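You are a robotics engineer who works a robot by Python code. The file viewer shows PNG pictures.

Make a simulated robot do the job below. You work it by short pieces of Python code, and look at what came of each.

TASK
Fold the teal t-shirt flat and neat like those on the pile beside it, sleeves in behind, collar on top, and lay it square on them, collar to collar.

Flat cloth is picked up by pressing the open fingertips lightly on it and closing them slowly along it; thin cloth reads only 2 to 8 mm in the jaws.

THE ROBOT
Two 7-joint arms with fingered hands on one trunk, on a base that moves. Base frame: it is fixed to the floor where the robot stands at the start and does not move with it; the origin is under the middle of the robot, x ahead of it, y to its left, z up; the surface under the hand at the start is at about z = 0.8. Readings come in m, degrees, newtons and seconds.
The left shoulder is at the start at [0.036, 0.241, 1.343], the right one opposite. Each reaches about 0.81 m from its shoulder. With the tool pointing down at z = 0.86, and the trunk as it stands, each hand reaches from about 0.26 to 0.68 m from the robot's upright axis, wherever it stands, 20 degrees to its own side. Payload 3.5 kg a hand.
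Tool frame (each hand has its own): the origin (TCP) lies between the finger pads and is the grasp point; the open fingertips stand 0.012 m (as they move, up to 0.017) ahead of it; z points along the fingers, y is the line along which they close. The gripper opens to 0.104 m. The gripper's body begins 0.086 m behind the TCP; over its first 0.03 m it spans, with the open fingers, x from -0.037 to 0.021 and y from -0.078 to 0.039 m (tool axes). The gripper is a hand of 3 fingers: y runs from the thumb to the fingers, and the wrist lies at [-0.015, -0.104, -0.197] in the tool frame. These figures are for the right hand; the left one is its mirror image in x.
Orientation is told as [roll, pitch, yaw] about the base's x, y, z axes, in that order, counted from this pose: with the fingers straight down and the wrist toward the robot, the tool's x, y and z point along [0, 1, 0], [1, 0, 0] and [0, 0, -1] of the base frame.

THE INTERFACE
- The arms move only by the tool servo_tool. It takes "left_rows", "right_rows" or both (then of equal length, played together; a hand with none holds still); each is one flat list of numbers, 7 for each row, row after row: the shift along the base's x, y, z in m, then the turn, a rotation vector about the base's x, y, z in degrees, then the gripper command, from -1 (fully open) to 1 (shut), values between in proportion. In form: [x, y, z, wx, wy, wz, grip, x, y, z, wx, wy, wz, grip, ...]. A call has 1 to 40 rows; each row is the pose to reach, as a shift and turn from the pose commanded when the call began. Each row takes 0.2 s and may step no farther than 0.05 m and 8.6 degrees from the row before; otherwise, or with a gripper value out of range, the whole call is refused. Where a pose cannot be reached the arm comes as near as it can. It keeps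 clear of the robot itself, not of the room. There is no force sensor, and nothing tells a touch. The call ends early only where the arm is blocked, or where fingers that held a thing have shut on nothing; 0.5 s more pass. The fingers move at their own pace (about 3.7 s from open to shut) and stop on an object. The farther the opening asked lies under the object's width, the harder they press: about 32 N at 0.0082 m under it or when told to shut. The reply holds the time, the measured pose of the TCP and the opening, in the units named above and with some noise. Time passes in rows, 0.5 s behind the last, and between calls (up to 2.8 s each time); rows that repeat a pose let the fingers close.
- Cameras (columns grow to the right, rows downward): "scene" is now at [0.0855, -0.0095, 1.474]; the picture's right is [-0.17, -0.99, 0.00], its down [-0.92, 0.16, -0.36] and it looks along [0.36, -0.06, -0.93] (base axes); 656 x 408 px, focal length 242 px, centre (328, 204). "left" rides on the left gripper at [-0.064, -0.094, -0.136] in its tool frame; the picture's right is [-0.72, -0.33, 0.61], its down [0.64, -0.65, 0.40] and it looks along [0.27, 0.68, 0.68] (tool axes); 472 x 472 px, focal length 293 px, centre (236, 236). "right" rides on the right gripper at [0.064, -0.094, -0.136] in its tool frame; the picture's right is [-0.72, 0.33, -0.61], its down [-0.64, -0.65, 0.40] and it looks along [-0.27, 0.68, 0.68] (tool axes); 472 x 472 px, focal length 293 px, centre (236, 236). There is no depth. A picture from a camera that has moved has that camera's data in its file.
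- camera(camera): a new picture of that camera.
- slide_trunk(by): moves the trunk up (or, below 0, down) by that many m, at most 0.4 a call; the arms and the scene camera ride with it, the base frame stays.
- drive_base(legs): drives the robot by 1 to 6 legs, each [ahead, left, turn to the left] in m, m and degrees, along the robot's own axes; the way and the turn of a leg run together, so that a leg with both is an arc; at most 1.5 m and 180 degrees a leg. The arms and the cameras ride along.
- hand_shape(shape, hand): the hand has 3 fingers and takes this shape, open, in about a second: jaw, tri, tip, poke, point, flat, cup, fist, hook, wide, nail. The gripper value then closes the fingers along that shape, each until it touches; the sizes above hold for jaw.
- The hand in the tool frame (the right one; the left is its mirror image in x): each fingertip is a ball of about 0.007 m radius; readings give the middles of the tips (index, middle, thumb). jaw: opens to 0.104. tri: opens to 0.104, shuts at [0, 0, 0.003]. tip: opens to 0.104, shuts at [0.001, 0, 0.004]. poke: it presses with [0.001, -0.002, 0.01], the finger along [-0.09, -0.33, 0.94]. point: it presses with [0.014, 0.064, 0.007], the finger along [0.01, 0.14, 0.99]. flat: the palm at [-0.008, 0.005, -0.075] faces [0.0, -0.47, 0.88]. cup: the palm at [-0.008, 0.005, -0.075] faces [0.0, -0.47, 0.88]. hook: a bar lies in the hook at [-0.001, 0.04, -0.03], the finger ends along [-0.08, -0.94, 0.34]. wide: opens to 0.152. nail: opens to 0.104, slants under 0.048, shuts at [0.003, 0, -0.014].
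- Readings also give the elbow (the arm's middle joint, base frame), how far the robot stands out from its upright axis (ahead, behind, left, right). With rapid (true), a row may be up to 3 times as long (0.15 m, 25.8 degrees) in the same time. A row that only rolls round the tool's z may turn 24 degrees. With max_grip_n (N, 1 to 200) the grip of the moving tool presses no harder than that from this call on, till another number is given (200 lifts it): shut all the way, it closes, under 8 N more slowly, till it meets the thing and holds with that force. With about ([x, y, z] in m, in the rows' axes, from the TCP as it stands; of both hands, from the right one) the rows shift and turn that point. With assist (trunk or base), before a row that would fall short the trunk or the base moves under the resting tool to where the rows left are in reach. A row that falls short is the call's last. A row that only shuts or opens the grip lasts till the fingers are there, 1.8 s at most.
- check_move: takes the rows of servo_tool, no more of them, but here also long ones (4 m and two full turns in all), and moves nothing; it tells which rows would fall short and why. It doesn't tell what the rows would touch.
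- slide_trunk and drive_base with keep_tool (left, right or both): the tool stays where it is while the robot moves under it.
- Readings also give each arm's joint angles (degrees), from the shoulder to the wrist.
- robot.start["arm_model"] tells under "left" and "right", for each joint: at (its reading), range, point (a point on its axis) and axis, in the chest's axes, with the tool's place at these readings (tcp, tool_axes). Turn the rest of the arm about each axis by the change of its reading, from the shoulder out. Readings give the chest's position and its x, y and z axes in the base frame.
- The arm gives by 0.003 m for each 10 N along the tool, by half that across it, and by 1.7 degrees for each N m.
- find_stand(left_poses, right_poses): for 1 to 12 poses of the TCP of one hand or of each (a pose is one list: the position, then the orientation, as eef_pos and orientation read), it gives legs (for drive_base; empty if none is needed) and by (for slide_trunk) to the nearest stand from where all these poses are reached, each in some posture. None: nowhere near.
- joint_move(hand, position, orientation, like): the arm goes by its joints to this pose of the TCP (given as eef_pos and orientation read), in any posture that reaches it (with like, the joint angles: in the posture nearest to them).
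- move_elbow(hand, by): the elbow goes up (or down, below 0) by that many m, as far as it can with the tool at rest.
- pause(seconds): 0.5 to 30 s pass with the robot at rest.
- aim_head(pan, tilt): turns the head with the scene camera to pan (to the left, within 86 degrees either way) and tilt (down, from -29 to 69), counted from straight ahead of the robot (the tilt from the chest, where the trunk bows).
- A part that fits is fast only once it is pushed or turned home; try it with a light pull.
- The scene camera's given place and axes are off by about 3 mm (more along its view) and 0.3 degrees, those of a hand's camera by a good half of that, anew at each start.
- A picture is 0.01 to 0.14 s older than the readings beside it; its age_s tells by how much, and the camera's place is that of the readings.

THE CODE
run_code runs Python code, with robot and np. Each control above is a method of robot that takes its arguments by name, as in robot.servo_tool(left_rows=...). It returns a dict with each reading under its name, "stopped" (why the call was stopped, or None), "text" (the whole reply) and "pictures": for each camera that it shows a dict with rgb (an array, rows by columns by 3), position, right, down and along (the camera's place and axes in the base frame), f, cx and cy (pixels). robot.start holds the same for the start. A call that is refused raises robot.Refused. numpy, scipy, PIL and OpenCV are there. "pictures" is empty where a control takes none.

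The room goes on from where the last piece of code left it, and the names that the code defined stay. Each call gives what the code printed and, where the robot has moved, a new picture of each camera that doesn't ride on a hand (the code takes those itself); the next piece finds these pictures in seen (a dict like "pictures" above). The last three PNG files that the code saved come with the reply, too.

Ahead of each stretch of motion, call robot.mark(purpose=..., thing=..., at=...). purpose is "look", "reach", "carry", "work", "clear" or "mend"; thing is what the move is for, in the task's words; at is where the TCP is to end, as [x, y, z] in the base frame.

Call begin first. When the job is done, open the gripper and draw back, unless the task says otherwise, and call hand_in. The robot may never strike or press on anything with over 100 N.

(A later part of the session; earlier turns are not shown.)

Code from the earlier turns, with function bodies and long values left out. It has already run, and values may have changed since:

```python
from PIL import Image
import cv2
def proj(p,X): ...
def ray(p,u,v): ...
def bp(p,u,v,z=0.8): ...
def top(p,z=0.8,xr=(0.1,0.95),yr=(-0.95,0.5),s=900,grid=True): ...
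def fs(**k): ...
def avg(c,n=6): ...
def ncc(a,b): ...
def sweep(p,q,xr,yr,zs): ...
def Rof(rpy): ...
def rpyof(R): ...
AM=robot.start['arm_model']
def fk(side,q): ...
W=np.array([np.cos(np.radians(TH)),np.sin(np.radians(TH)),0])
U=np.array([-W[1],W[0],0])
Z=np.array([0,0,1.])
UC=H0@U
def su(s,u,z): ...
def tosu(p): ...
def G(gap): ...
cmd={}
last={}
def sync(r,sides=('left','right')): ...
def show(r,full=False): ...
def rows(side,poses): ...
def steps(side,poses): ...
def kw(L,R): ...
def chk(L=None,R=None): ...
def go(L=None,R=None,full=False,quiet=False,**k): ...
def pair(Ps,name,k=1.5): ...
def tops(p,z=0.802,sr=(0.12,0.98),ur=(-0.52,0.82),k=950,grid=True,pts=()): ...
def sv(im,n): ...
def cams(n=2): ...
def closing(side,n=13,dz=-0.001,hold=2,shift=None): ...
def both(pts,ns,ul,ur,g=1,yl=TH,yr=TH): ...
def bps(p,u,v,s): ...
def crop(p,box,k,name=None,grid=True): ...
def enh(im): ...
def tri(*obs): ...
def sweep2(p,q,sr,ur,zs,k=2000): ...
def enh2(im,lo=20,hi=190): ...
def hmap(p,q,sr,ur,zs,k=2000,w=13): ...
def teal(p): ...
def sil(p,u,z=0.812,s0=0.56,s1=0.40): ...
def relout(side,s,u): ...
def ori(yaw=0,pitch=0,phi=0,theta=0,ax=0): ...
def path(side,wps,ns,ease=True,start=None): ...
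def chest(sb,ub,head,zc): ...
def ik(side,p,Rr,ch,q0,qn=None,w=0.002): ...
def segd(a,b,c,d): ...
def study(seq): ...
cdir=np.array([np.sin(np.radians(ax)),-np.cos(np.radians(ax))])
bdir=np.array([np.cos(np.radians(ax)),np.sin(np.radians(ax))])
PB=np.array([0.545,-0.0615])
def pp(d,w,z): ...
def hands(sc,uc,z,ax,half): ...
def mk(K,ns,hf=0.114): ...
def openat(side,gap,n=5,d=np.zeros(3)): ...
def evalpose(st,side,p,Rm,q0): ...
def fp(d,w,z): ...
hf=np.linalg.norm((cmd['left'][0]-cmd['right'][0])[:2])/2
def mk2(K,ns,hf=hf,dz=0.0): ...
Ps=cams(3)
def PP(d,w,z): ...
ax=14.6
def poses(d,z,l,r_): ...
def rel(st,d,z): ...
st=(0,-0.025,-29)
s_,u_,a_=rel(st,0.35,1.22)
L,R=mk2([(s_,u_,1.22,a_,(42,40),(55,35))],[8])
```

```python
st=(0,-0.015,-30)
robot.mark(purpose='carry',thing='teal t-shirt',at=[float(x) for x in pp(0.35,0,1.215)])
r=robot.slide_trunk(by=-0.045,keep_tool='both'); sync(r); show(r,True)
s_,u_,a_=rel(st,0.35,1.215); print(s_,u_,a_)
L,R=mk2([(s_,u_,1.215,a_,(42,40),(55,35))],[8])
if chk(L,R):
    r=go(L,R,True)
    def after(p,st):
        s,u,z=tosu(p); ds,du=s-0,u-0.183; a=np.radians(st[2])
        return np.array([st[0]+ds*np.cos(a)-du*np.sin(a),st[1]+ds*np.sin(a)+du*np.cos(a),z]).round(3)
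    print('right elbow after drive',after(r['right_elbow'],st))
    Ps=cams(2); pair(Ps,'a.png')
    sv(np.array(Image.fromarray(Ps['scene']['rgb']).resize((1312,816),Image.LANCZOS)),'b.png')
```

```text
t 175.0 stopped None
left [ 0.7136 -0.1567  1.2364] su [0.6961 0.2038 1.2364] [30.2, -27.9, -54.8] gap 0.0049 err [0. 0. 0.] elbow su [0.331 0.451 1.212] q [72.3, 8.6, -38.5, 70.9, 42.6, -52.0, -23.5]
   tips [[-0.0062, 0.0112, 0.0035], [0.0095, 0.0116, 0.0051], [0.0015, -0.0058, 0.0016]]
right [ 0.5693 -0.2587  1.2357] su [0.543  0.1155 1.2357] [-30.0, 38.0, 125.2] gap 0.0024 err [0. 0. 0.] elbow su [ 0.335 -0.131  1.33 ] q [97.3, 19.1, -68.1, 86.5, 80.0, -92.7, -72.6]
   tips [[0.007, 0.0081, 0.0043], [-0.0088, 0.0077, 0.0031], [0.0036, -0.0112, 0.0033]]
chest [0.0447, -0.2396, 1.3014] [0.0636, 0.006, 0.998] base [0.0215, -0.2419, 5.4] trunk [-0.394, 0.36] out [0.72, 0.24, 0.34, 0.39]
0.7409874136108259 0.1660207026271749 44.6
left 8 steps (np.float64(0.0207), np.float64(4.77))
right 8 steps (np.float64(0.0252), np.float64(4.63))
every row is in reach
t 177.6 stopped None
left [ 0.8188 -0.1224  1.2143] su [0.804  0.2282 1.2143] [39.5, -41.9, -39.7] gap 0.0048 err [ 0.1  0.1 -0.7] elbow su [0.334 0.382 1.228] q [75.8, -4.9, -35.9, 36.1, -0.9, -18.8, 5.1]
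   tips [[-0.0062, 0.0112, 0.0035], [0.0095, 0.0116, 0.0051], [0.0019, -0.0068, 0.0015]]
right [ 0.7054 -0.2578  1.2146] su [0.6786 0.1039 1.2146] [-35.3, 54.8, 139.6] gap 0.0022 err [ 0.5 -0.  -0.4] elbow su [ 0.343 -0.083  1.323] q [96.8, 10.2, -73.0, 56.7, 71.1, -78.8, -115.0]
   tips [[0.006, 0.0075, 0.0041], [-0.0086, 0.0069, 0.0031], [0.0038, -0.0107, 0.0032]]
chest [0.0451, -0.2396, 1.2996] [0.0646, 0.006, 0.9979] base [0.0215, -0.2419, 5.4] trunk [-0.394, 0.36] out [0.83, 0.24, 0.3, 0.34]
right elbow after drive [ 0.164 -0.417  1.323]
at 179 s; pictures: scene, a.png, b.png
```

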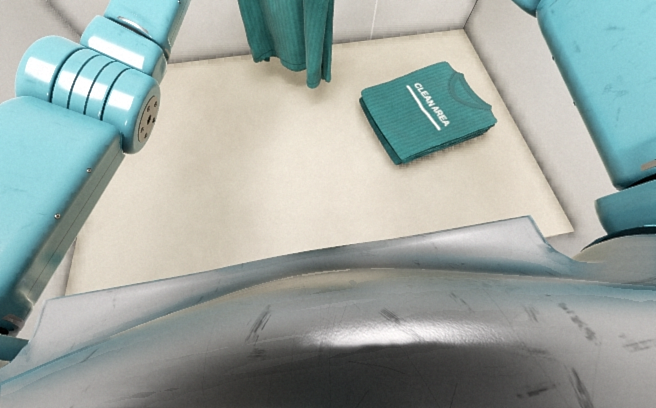

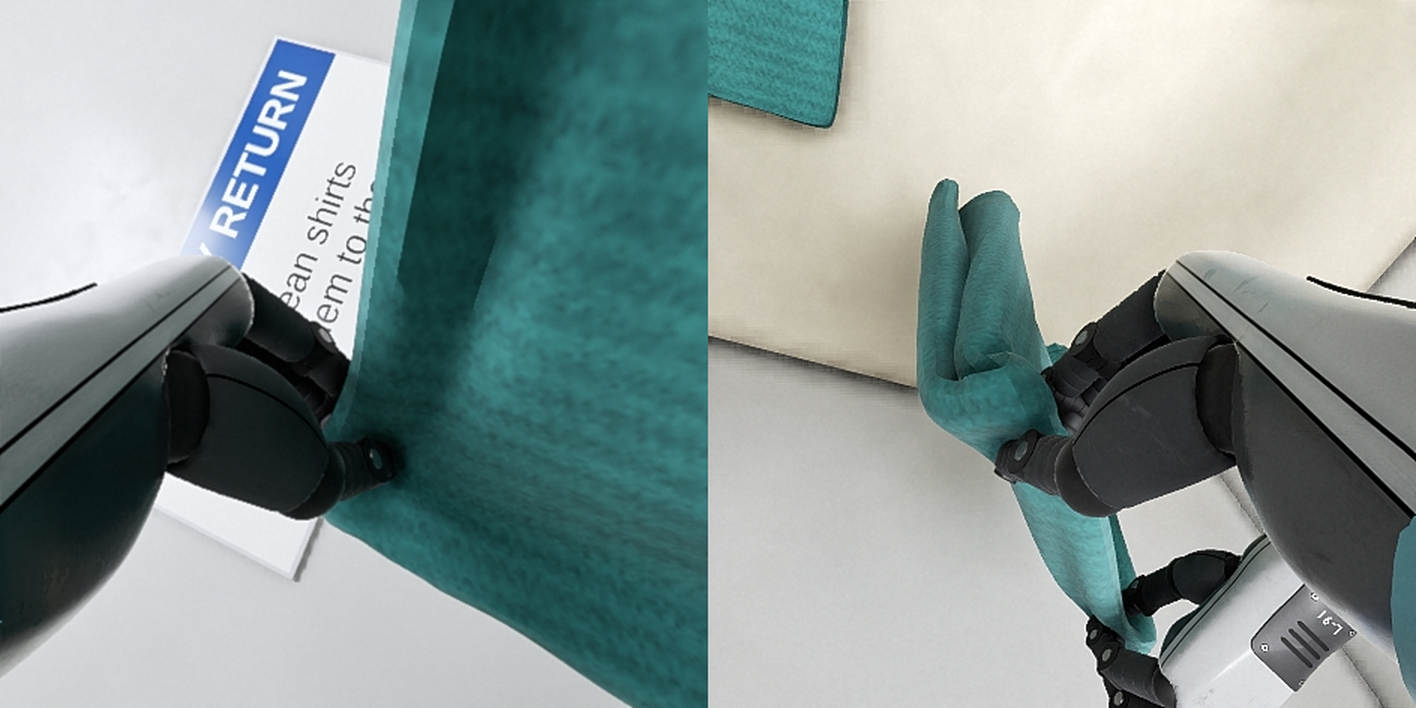

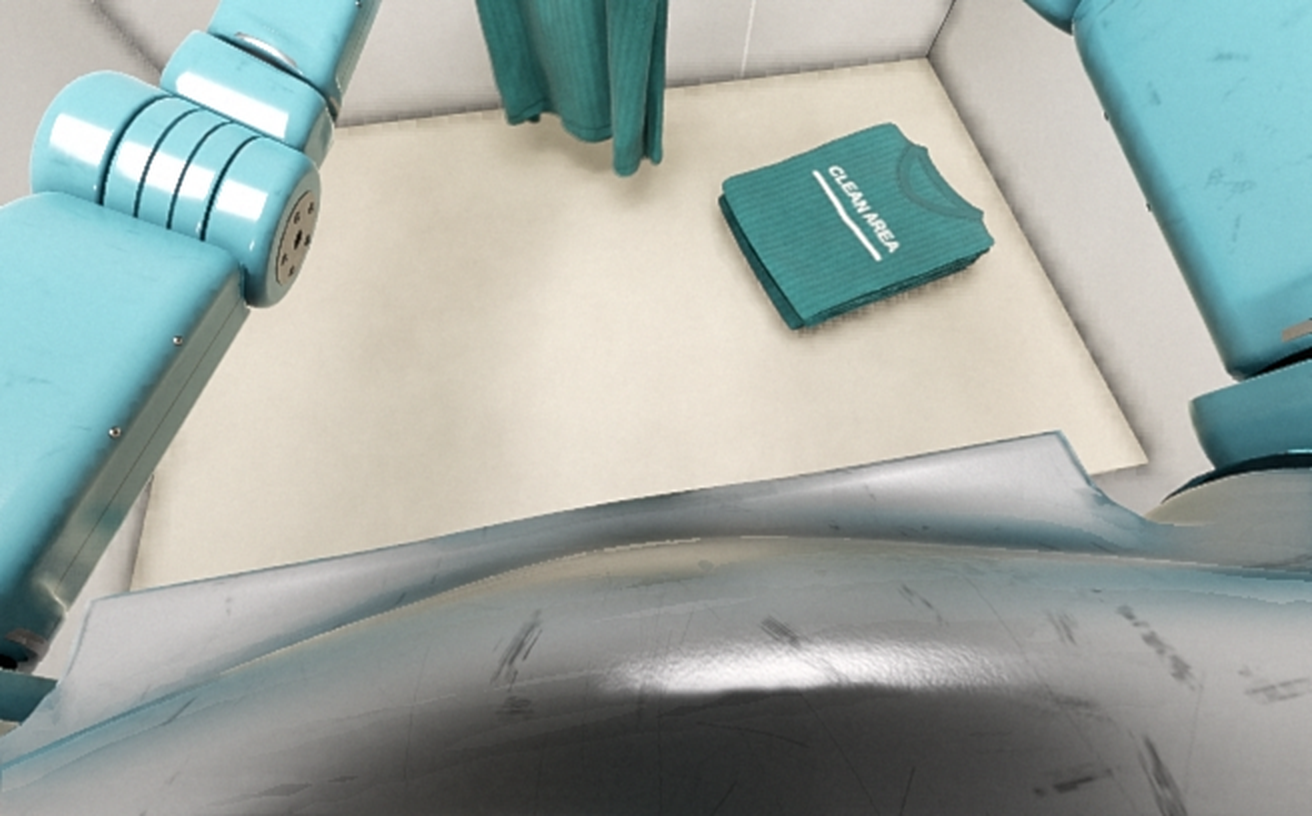

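```python
r=robot.move_elbow(hand='right',by=-0.08); show(r,True)
e=after(r['right_elbow'],st); print('right elbow after drive',e)
if e[1]>-0.41:
    r=robot.drive_base(legs=[[0,-0.198,0],[0,0,-30.1]]); sync(r); show(r,True)
    if r['stopped']: print(r['text'])
    Ps=cams(2); pair(Ps,'a.png')
    sv(np.array(Image.fromarray(Ps['scene']['rgb']).resize((1312,816),Image.LANCZOS)),'b.png')
```

```text
t 180.3 stopped None
left [ 0.8189 -0.122   1.2147] su [0.8041 0.2286 1.2147] [39.5, -41.9, -39.7] gap 0.0048 err [ 0.2  0.5 -0.3] elbow su [0.334 0.382 1.229] q [75.9, -4.9, -35.9, 36.0, -0.9, -18.8, 5.0]
   tips [[-0.0062, 0.0112, 0.0035], [0.0095, 0.0116, 0.0051], [0.0019, -0.0068, 0.0015]]
right [ 0.7055 -0.2579  1.2145] su [0.6787 0.1038 1.2145] [-35.2, 54.8, 139.7] gap 0.0022 err [ 0.6 -0.1 -0.5] elbow su [ 0.339 -0.019  1.249] q [79.4, -5.0, -25.0, 56.6, 25.4, -97.6, -131.7]
   tips [[0.006, 0.0075, 0.0041], [-0.0086, 0.0069, 0.0031], [0.0038, -0.0107, 0.0032]]
chest [0.0451, -0.2393, 1.2998] [0.0645, 0.0063, 0.9979] base [0.0215, -0.2419, 5.4] trunk [-0.394, 0.36] out [0.83, 0.24, 0.3, 0.3]
right elbow after drive [ 0.193 -0.359  1.249]
t 184.3 stopped None
left [ 0.7887 -0.7439  1.2144] su [ 0.7166 -0.3879  1.2144] [39.5, -41.9, -70.2] gap 0.003 err [0. 0. 0.] elbow su [ 0.389 -0.018  1.229] q [75.9, -4.9, -35.8, 35.9, -0.9, -18.7, 5.0]
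   tips [[-0.0072, 0.0102, 0.0045], [0.0116, 0.0113, 0.0051], [0.001, -0.0081, 0.0018]]
right [ 0.6218 -0.8036  1.2148] su [ 0.5449 -0.4319  1.2148] [-35.3, 54.9, 109.2] gap 0.001 err [0. 0. 0.] elbow su [ 0.191 -0.365  1.25 ] q [79.4, -5.0, -25.3, 56.7, 25.5, -97.6, -131.5]
   tips [[0.0064, 0.0061, 0.004], [-0.0086, 0.0069, 0.0031], [0.0029, -0.0127, 0.0035]]
chest [0.0618, -0.4531, 1.2998] [0.0587, -0.0275, 0.9979] base [0.0373, -0.4425, -25.0] trunk [-0.394, 0.36] out [0.83, 0.24, 0.3, 0.3]
at 186 s; pictures: scene, a.png, b.png
```

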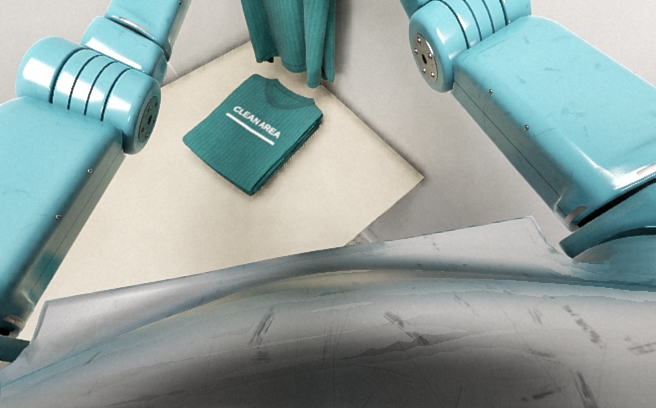

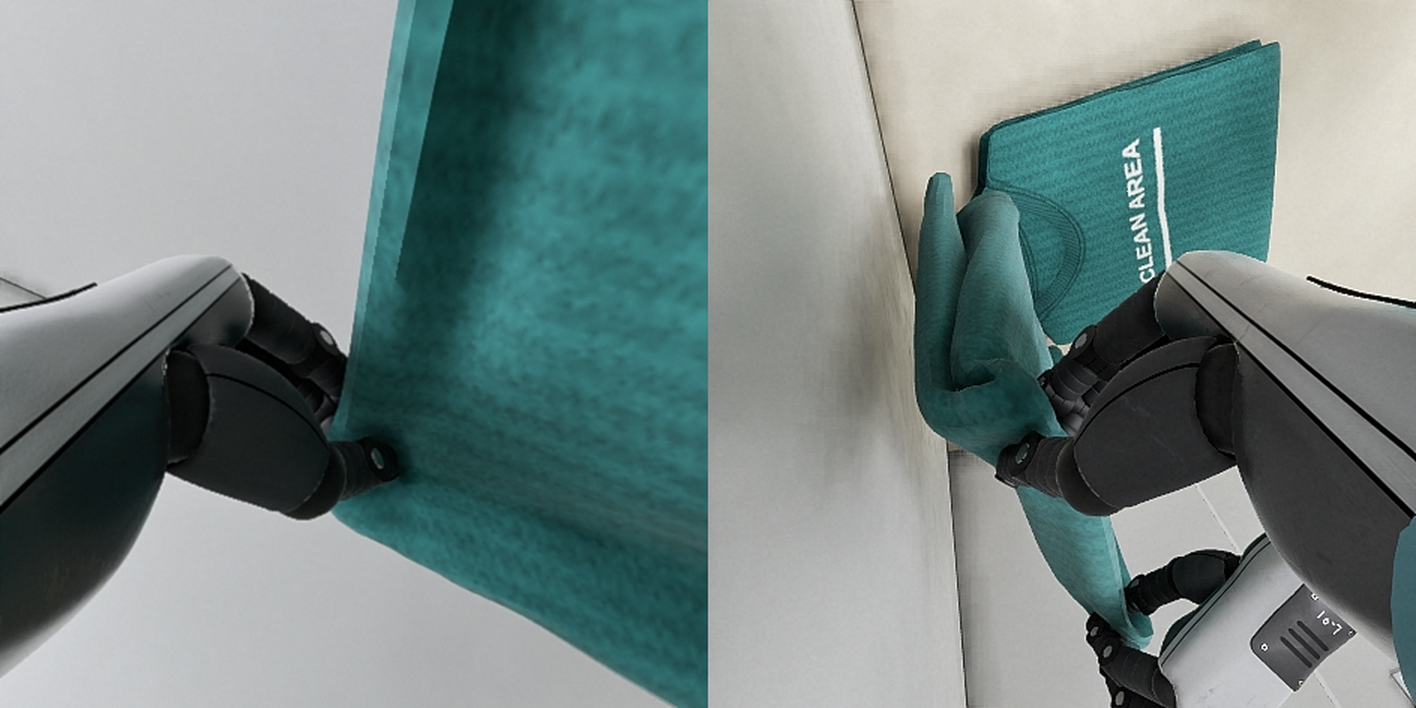

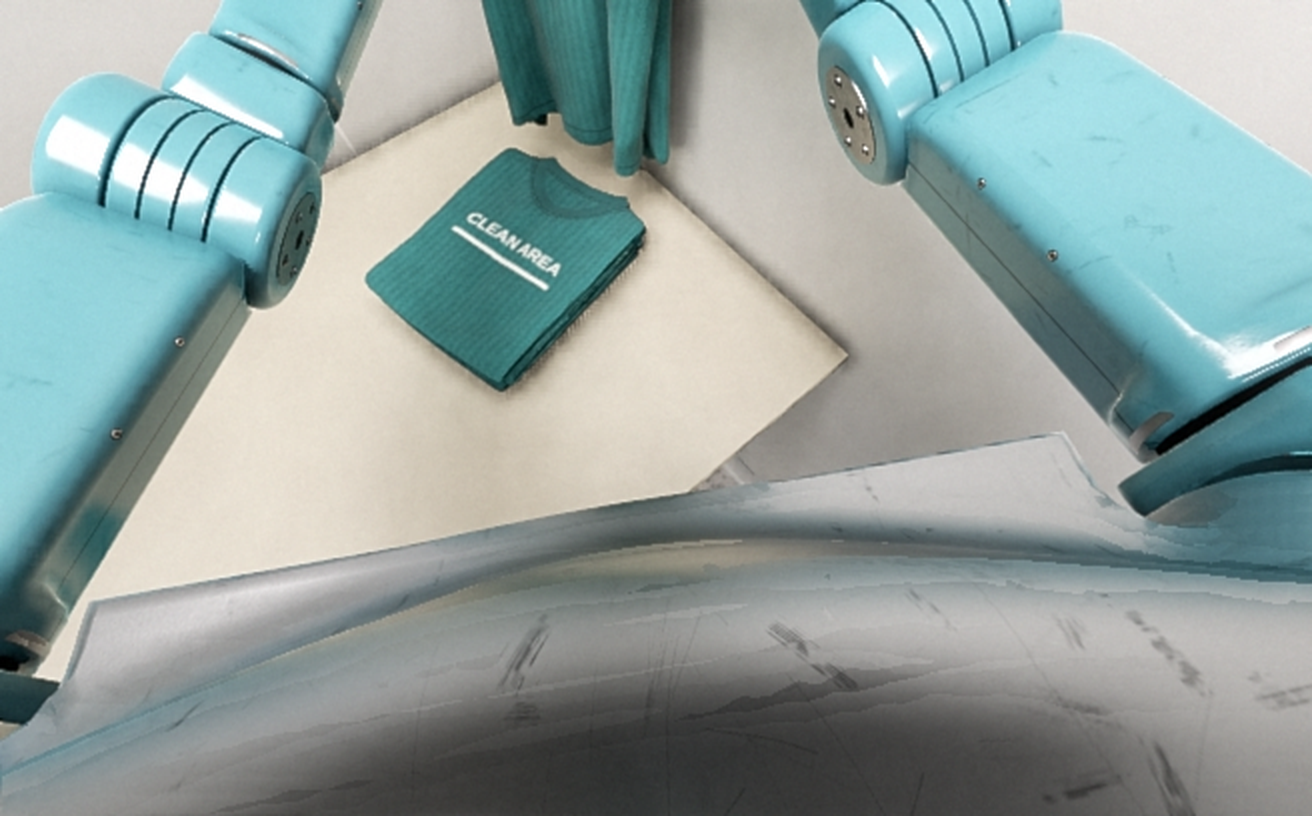

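```python
Ps=cams(5)
sc,rc=Ps['scene'],Ps['right']
crop(sc,(170,0,350,200),5,'a.png')
crop(rc,(110,10,400,280),4,'b.png')
def todw(q): 
    v=np.array(q[:2])-PB; return np.array([v@cdir,v@bdir,q[2]]).round(4)
def topd(p,z=0.845,dr=(-0.08,0.44),wr=(-0.22,0.22),k=2000,grid=True):
    ds=np.arange(dr[0],dr[1],1/k); ws=np.arange(wr[1],wr[0],-1/k)
    D,Wd=np.meshgrid(ds,ws)
    S=PB[0]+cdir[0]*D+bdir[0]*Wd; Uu=PB[1]+cdir[1]*D+bdir[1]*Wd
    X=S[...,None]*W+(Uu[...,None]+UC)*U+z*Z
    uv,zz=proj(p,X); uv[zz<=0.01]=-10
    im=cv2.remap(np.ascontiguousarray(p['rgb']),(uv[...,0]-0.5).astype(np.float32),(uv[...,1]-0.5).astype(np.float32),cv2.INTER_CUBIC)
    if grid:
        ov=im.copy()
        for x in np.arange(np.ceil(dr[0]/0.05)*0.05,dr[1],0.05):
            c=int(round((x-dr[0])*k)); cv2.line(ov,(c,0),(c,im.shape[0]),(255,0,0),1)
            for o in (im,ov): cv2.putText(o,f'{x:.2f}',(c+2,12),0,0.45,(255,0,0),1)
        for y in np.arange(np.ceil(wr[0]/0.05)*0.05,wr[1],0.05):
            rr=int(round((wr[1]-y)*k)); cv2.line(ov,(0,rr),(im.shape[1],rr),(255,0,0),1)
            for o in (im,ov): cv2.putText(o,f'{y:.2f}',(2,rr-2),0,0.45,(255,0,0),1)
        im=cv2.addWeighted(im,0.7,ov,0.3,0)
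    return im
sv(np.hstack([topd(sc,k=1500),topd(rc,k=1500)]),'c.png')
pile_ref=dict(sc=sc,rc=rc)
for s in ('left','right'): print(todw(tosu(cmd[s][0])))
```

```text
[0.3591 0.0838 1.2144]
[ 0.3584 -0.0934  1.2148]
at 186 s; pictures: a.png, b.png, c.png
```

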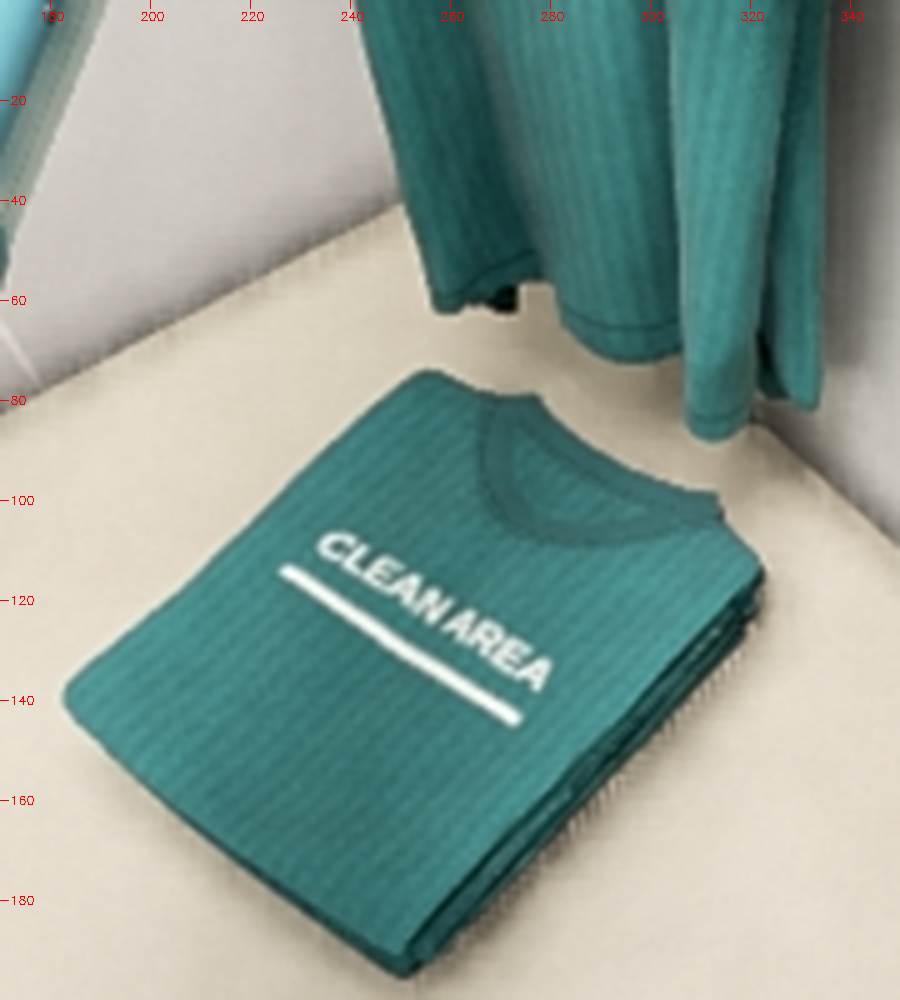

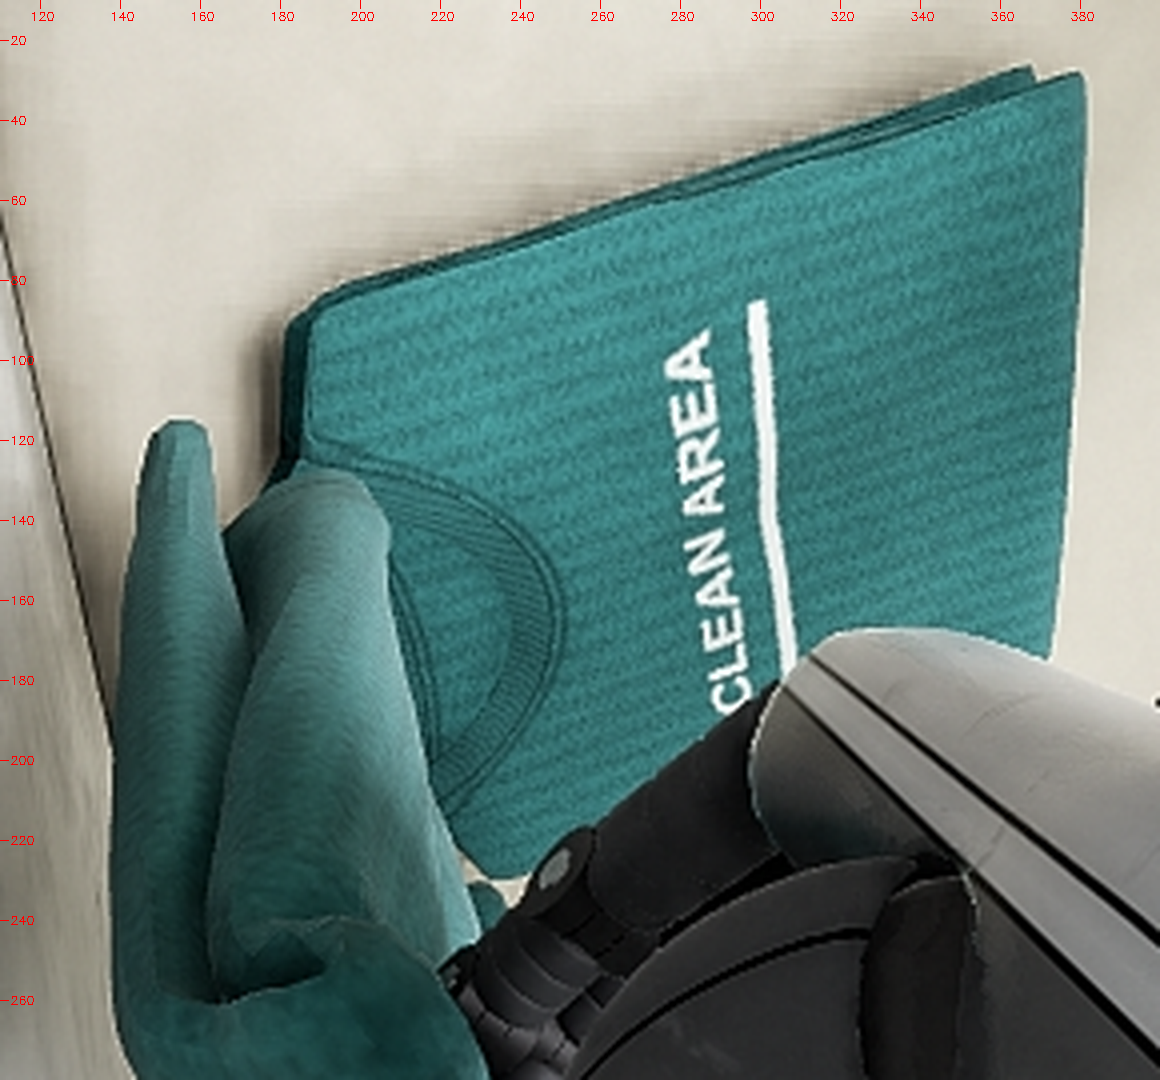

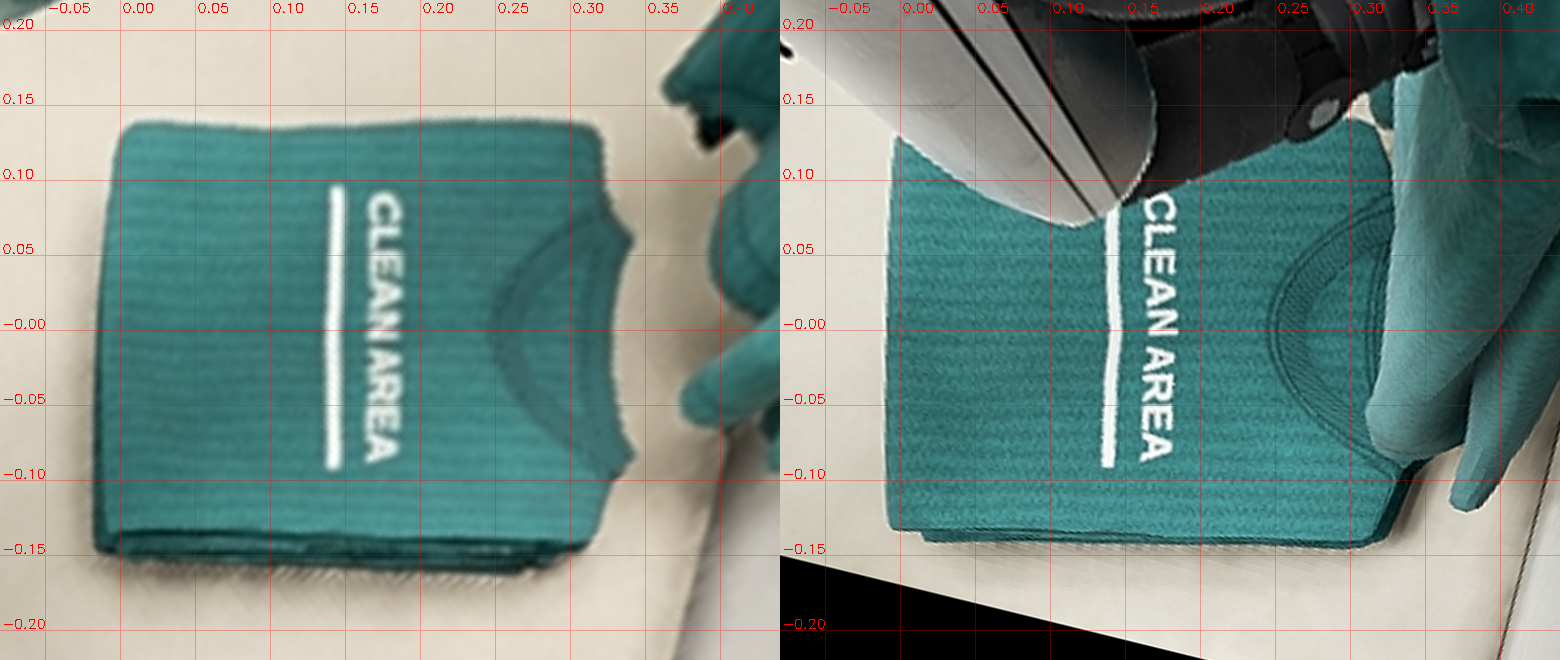

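```python
for nm,a,b in [('front near',(331,81),(154,116)),('hem near',(313,87),(195,129)),('hem far',(258,62),(232,232)),('bar near',(273.5,144),(299.5,86)),('pile nb',(250,190),(380,28))]:
    X,e=tri((sc,a),(rc,b)); print(nm,todw(X),e)
print(sweep2(sc,rc,(0.50,0.62),(-0.28,-0.17),np.arange(0.82,0.88,0.002)))
```

```text
front near [ 0.3712 -0.1327  0.915 ] 0.0018
hem near [ 0.3263 -0.1002  0.9113] 0.0001
hem far [0.3213 0.1038 0.8976] 0.0021
bar near [ 0.1403 -0.0925  0.8497] 0.0011
pile nb [-0.0049 -0.1331  0.8454] 0.0003
(np.float64(0.848), np.float64(0.5))
at 186 s; pictures: none, as the robot has not moved
```

```python
def atz(p,uv,z):
    d=ray(p,*uv); t=(z-p['position'][2])/d[2]; return todw(tosu(p['position']+t*d))
print('cams',todw(tosu(rc['position'])),todw(tosu(sc['position'])),todw(tosu(Ps['left']['position'])))
for uv in [(167,143),(178,132),(190,128),(200,131),(207,142),(207,152)]: print('r',uv,atz(rc,uv,0.911))
for uv,z in [((307,84),.911),((313,88),.911),((320,85),.911),((306,70),.905),((297,72),.905),((285,69),.905),((279,57),.9),((268,59),.9),((258,62),.898)]: print('s',uv,atz(sc,uv,z))
sv(enh2(crop(rc,(120,100,280,340),5),30,190),'a.png')
sv(enh2(crop(sc,(235,0,345,100),9),20,170),'b.png')
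```

```text
cams [ 0.3496 -0.2247  1.3338] [-0.1042 -0.4564  1.4292] [ 0.2452 -0.0515  1.1989]
r (167, 143) [ 0.3699 -0.0949  0.911 ]
r (178, 132) [ 0.35  -0.104  0.911]
r (190, 128) [ 0.3325 -0.1037  0.911 ]
r (200, 131) [ 0.3205 -0.0953  0.911 ]
r (207, 142) [ 0.3159 -0.0773  0.911 ]
r (207, 152) [ 0.3204 -0.0633  0.911 ]
s (307, 84) [ 0.3257 -0.0792  0.911 ]
s (313, 88) [ 0.3235 -0.1021  0.911 ]
s (320, 85) [ 0.344  -0.1116  0.911 ]
s (306, 70) [ 0.373  -0.0391  0.905 ]
s (297, 72) [ 0.3512 -0.0223  0.905 ]
s (285, 69) [0.3402 0.0142 0.905 ]
s (279, 57) [0.3732 0.0656 0.9   ]
s (268, 59) [0.3471 0.0875 0.9   ]
s (258, 62) [0.3214 0.1061 0.898 ]
at 186 s; pictures: a.png, b.png
```

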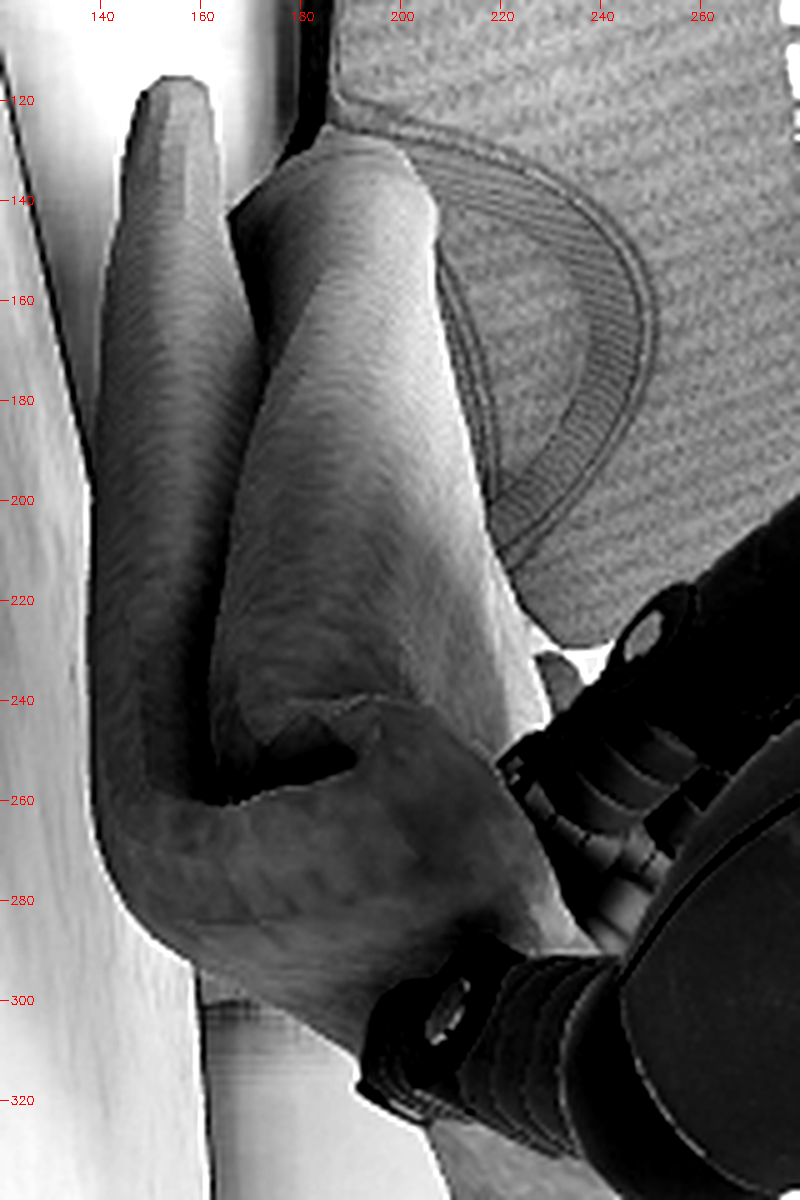

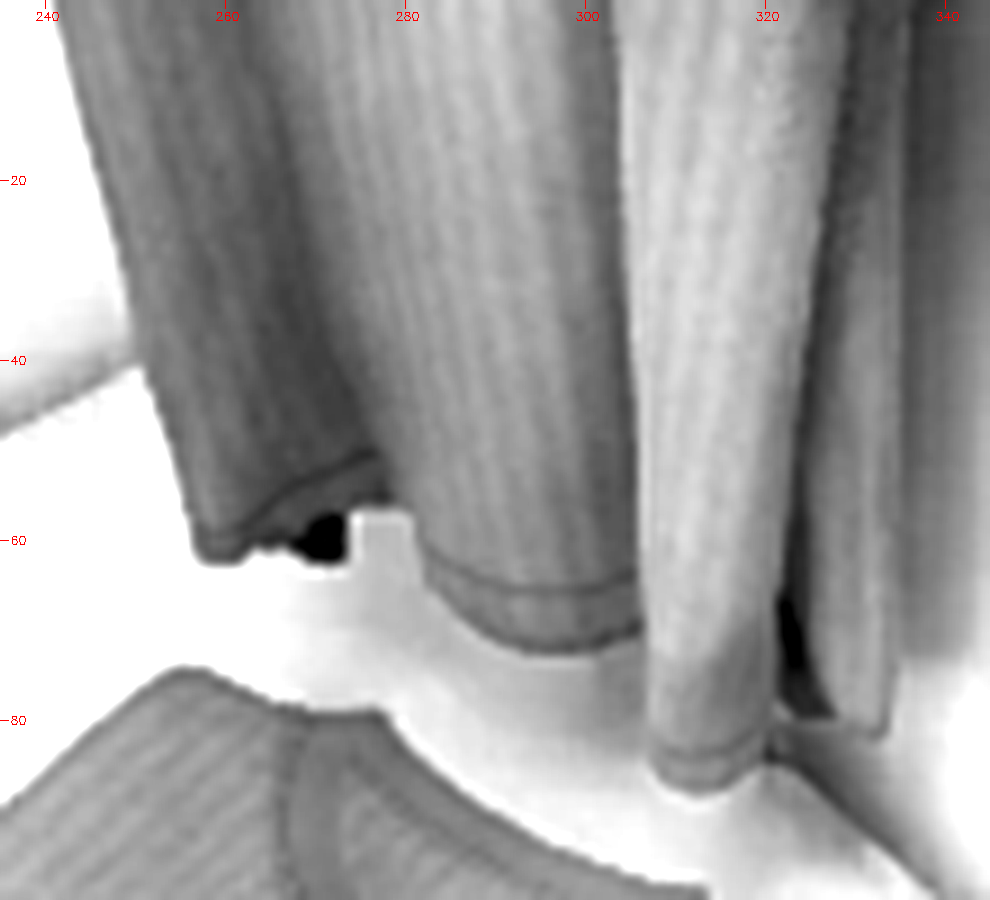

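```python
def Kd(d,z,l,r_,w=-0.004,a=None):
    s,u,_=PP(d,w,z); return (s,u,z,ax if a is None else a,l,r_)
K1=[Kd(0.352,1.168,(42,40),(55,35)),Kd(0.30,1.112,(42,37),(53,33)),Kd(0.24,1.052,(42,33),(51,30))]
K2=[Kd(0.15,0.965,(42,26),(48,26)),Kd(0.07,0.892,(42,18),(44,22)),Kd(0.015,0.872,(42,15),(42,20))]
L,R=mk2(K1+K2,[4,4,4,5,5,5]); chk(L,R)
for d,z,l,r_ in [(0.07,0.892,(42,18),(44,22)),(0.015,0.872,(42,15),(42,20)),(0.015,0.872,(42,15),(42,30))]:
    A,B=poses(d,z,l,r_)
    for side,(p,Rm) in (('left',A),('right',B)):
        t,P_=evalpose((-0.004,-0.018,-30.3,1.30),side,p,Rm,np.array([50,0,-40,60,20,-70,-90.]) if side=='right' else np.array([30,15,-20,60,50,-20,-60.])); print(d,t)
```

```text
left 27 steps (np.float64(0.026), np.float64(1.82))
right 27 steps (np.float64(0.026), np.float64(1.25))
right hand would fall short: row 27 (row 27: joint 2 at its end (1 is at the shoulder); short by 0.004 m and 0.0 degrees; the last pose is in reach with the trunk moved by -0.35 m; with assist the robot looks for a place from which the rows are in reach)
0.07 l e  0 R0.523 q[  22.   12.    8.   64.   92.  -42. -103.] el[0.29 0.16 1.03] worst_u -0.00 wr[0.55 0.08 0.97]
0.07 r e  0 R0.547 q[ 45. -23. -54.  52.  13. -78. -93.] el[ 0.15 -0.22  1.11] worst_u -0.28 wr[ 0.4  -0.11  1.1 ]
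0.015 l e  0 R0.526 q[  18.   15.   13.   62.   97.  -50. -106.] el[0.28 0.19 1.02] worst_u 0.03 wr[0.55 0.14 0.95]
0.015 r e  4 R0.554 q[ 60. -23. -89.  47.  46. -66. -72.] el[ 0.18 -0.24  1.15] worst_u -0.24 wr[ 0.39 -0.07  1.08]
0.015 l e  0 R0.526 q[  18.   15.   13.   62.   97.  -50. -106.] el[0.28 0.19 1.02] worst_u 0.03 wr[0.55 0.14 0.95]
0.015 r e  0 R0.535 q[ 37. -23. -56.  58.   9. -72. -94.] el[ 0.12 -0.21  1.08] worst_u -0.27 wr[ 0.37 -0.08  1.07]
at 186 s; pictures: scene
```

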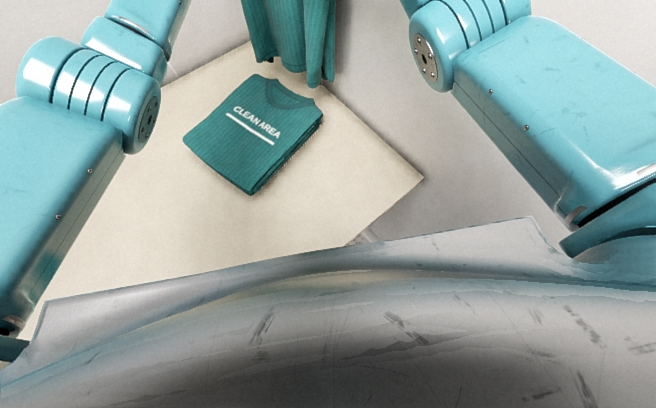

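```python
robot.mark(purpose='carry',thing='teal t-shirt',at=[float(x) for x in pp(0.015,0,0.872)])
L,R=mk2(K1,[5,5,5])
r=go(L,R,True)
Ps=cams(3); pair(Ps,'a.png')
crop(Ps['scene'],(150,0,370,210),5,'b.png')
```

```text
t 189.6 stopped None
left [ 0.7486 -0.6319  1.0517] su [ 0.687  -0.2726  1.0517] [33.2, -41.9, -70.2] gap 0.002 err [-0.1 -0.2 -0.3] elbow su [0.391 0.123 1.109] q [49.3, 19.4, -44.6, 68.7, -5.0, -14.9, 22.9]
   tips [[-0.0072, 0.0102, 0.0045], [0.0099, 0.0111, 0.0043], [0.0009, -0.0075, 0.0025]]
right [ 0.5825 -0.6917  1.0521] su [ 0.5161 -0.3168  1.0521] [-30.4, 51.1, 109.5] gap 0.001 err [0.  0.2 0.1] elbow su [ 0.162 -0.358  1.162] q [63.2, -1.6, -51.8, 72.4, 32.8, -89.1, -104.0]
   tips [[0.0058, 0.0069, 0.004], [-0.0086, 0.0069, 0.0031], [0.0029, -0.0119, 0.003]]
chest [0.0617, -0.453, 1.3] [0.0586, -0.0274, 0.9979] base [0.0373, -0.4425, -25.0] trunk [-0.394, 0.36] out [0.75, 0.24, 0.4, 0.3]
at 191 s; pictures: scene, a.png, b.png
```

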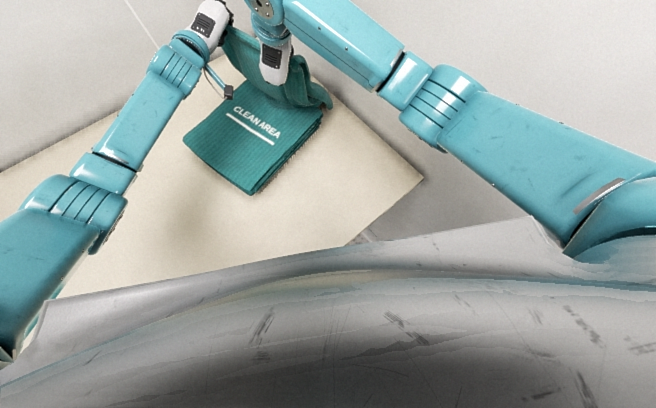

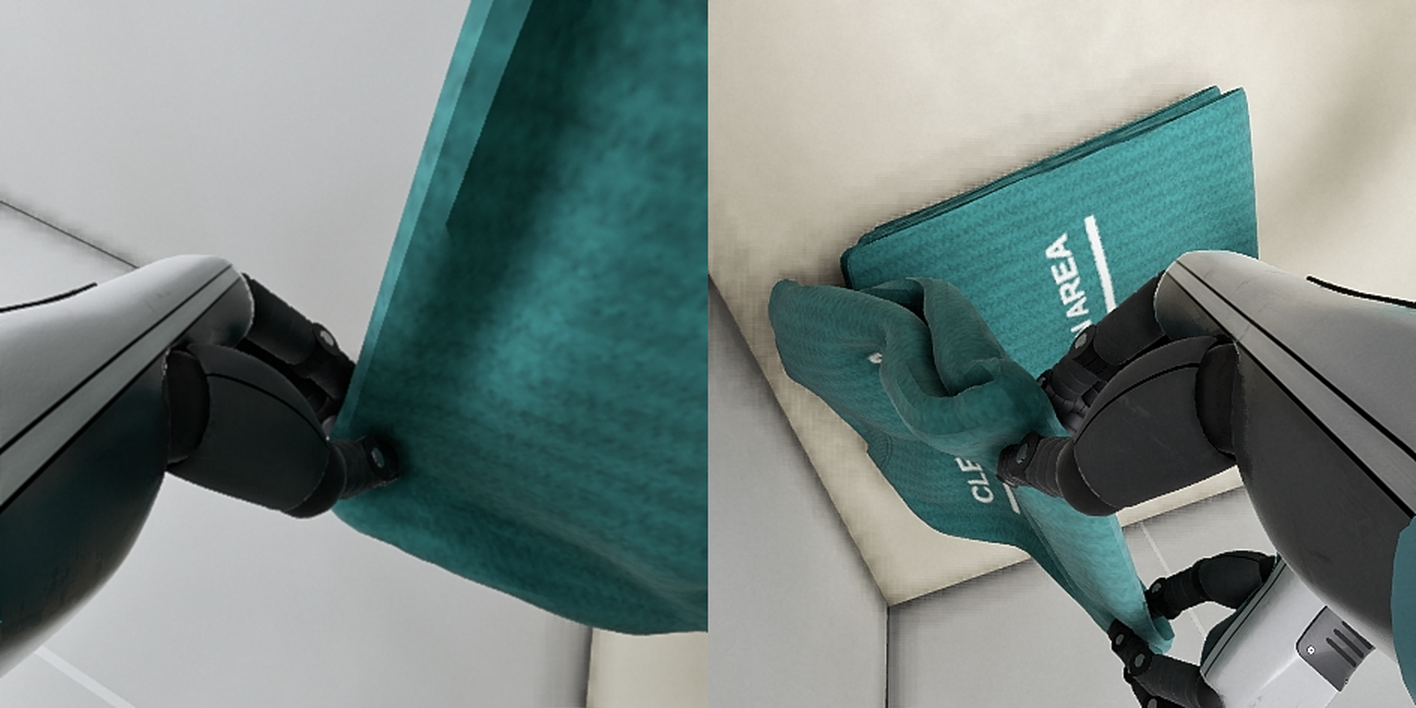

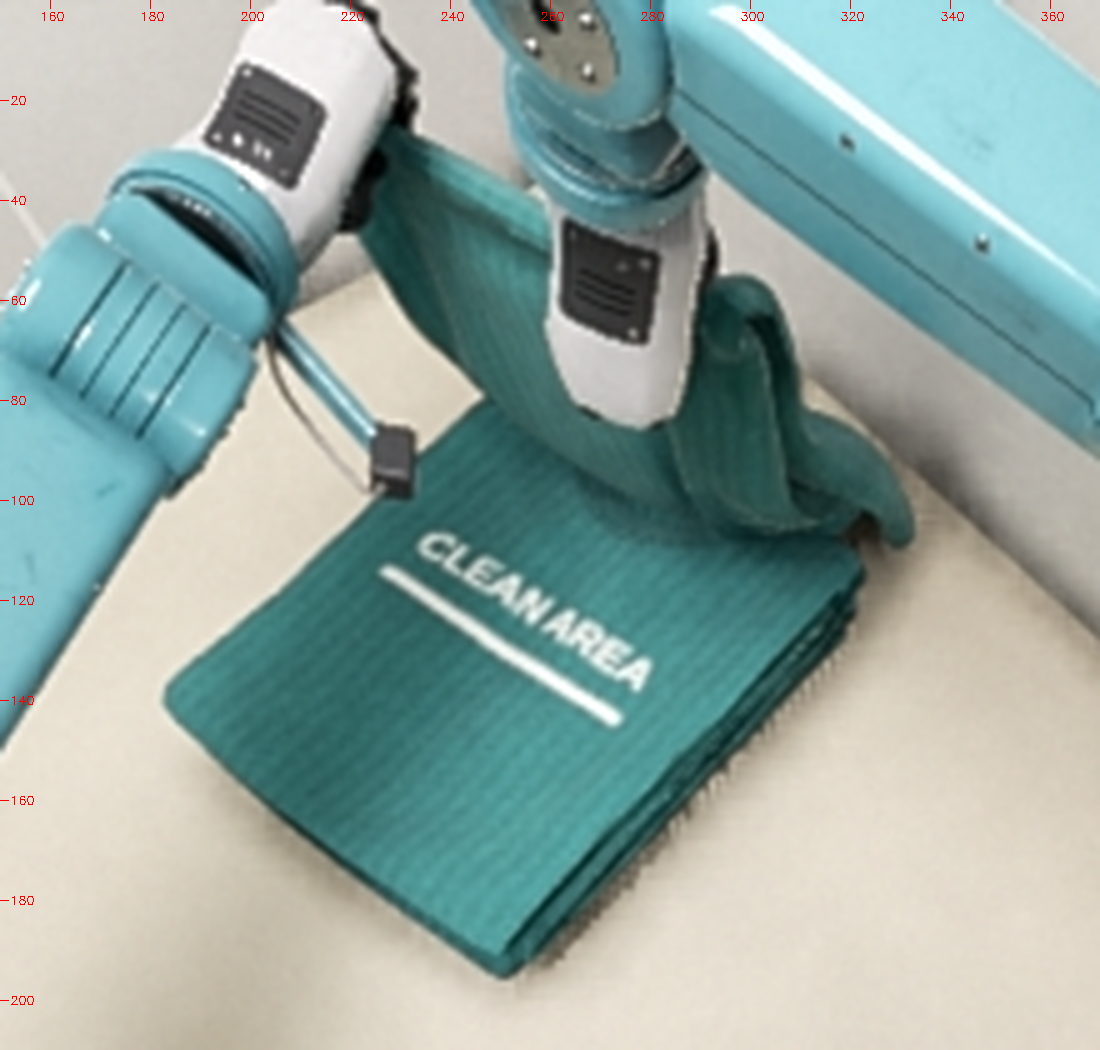

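```python
Ps=cams(6); sc,rc=Ps['scene'],Ps['right']
sv(enh2(crop(rc,(30,160,270,390),5),20,150),'a.png')
sv(enh2(crop(sc,(255,45,345,125),12),20,160),'b.png')
print('cams',todw(tosu(rc['position'])),todw(tosu(sc['position'])))
for nm,a,b in [('front near corner',(331,109),(48,187)),('curl',(300,107),(148,187))]:
    X,e=tri((sc,a),(rc,b)); print(nm,todw(X),e)
```

```text
cams [ 0.2312 -0.2168  1.1781] [-0.1042 -0.4566  1.4294]
front near corner [ 0.3785 -0.1297  0.7987] 0.0021
curl [ 0.2638 -0.1076  0.8912] 0.0068
at 191 s; pictures: a.png, b.png
```

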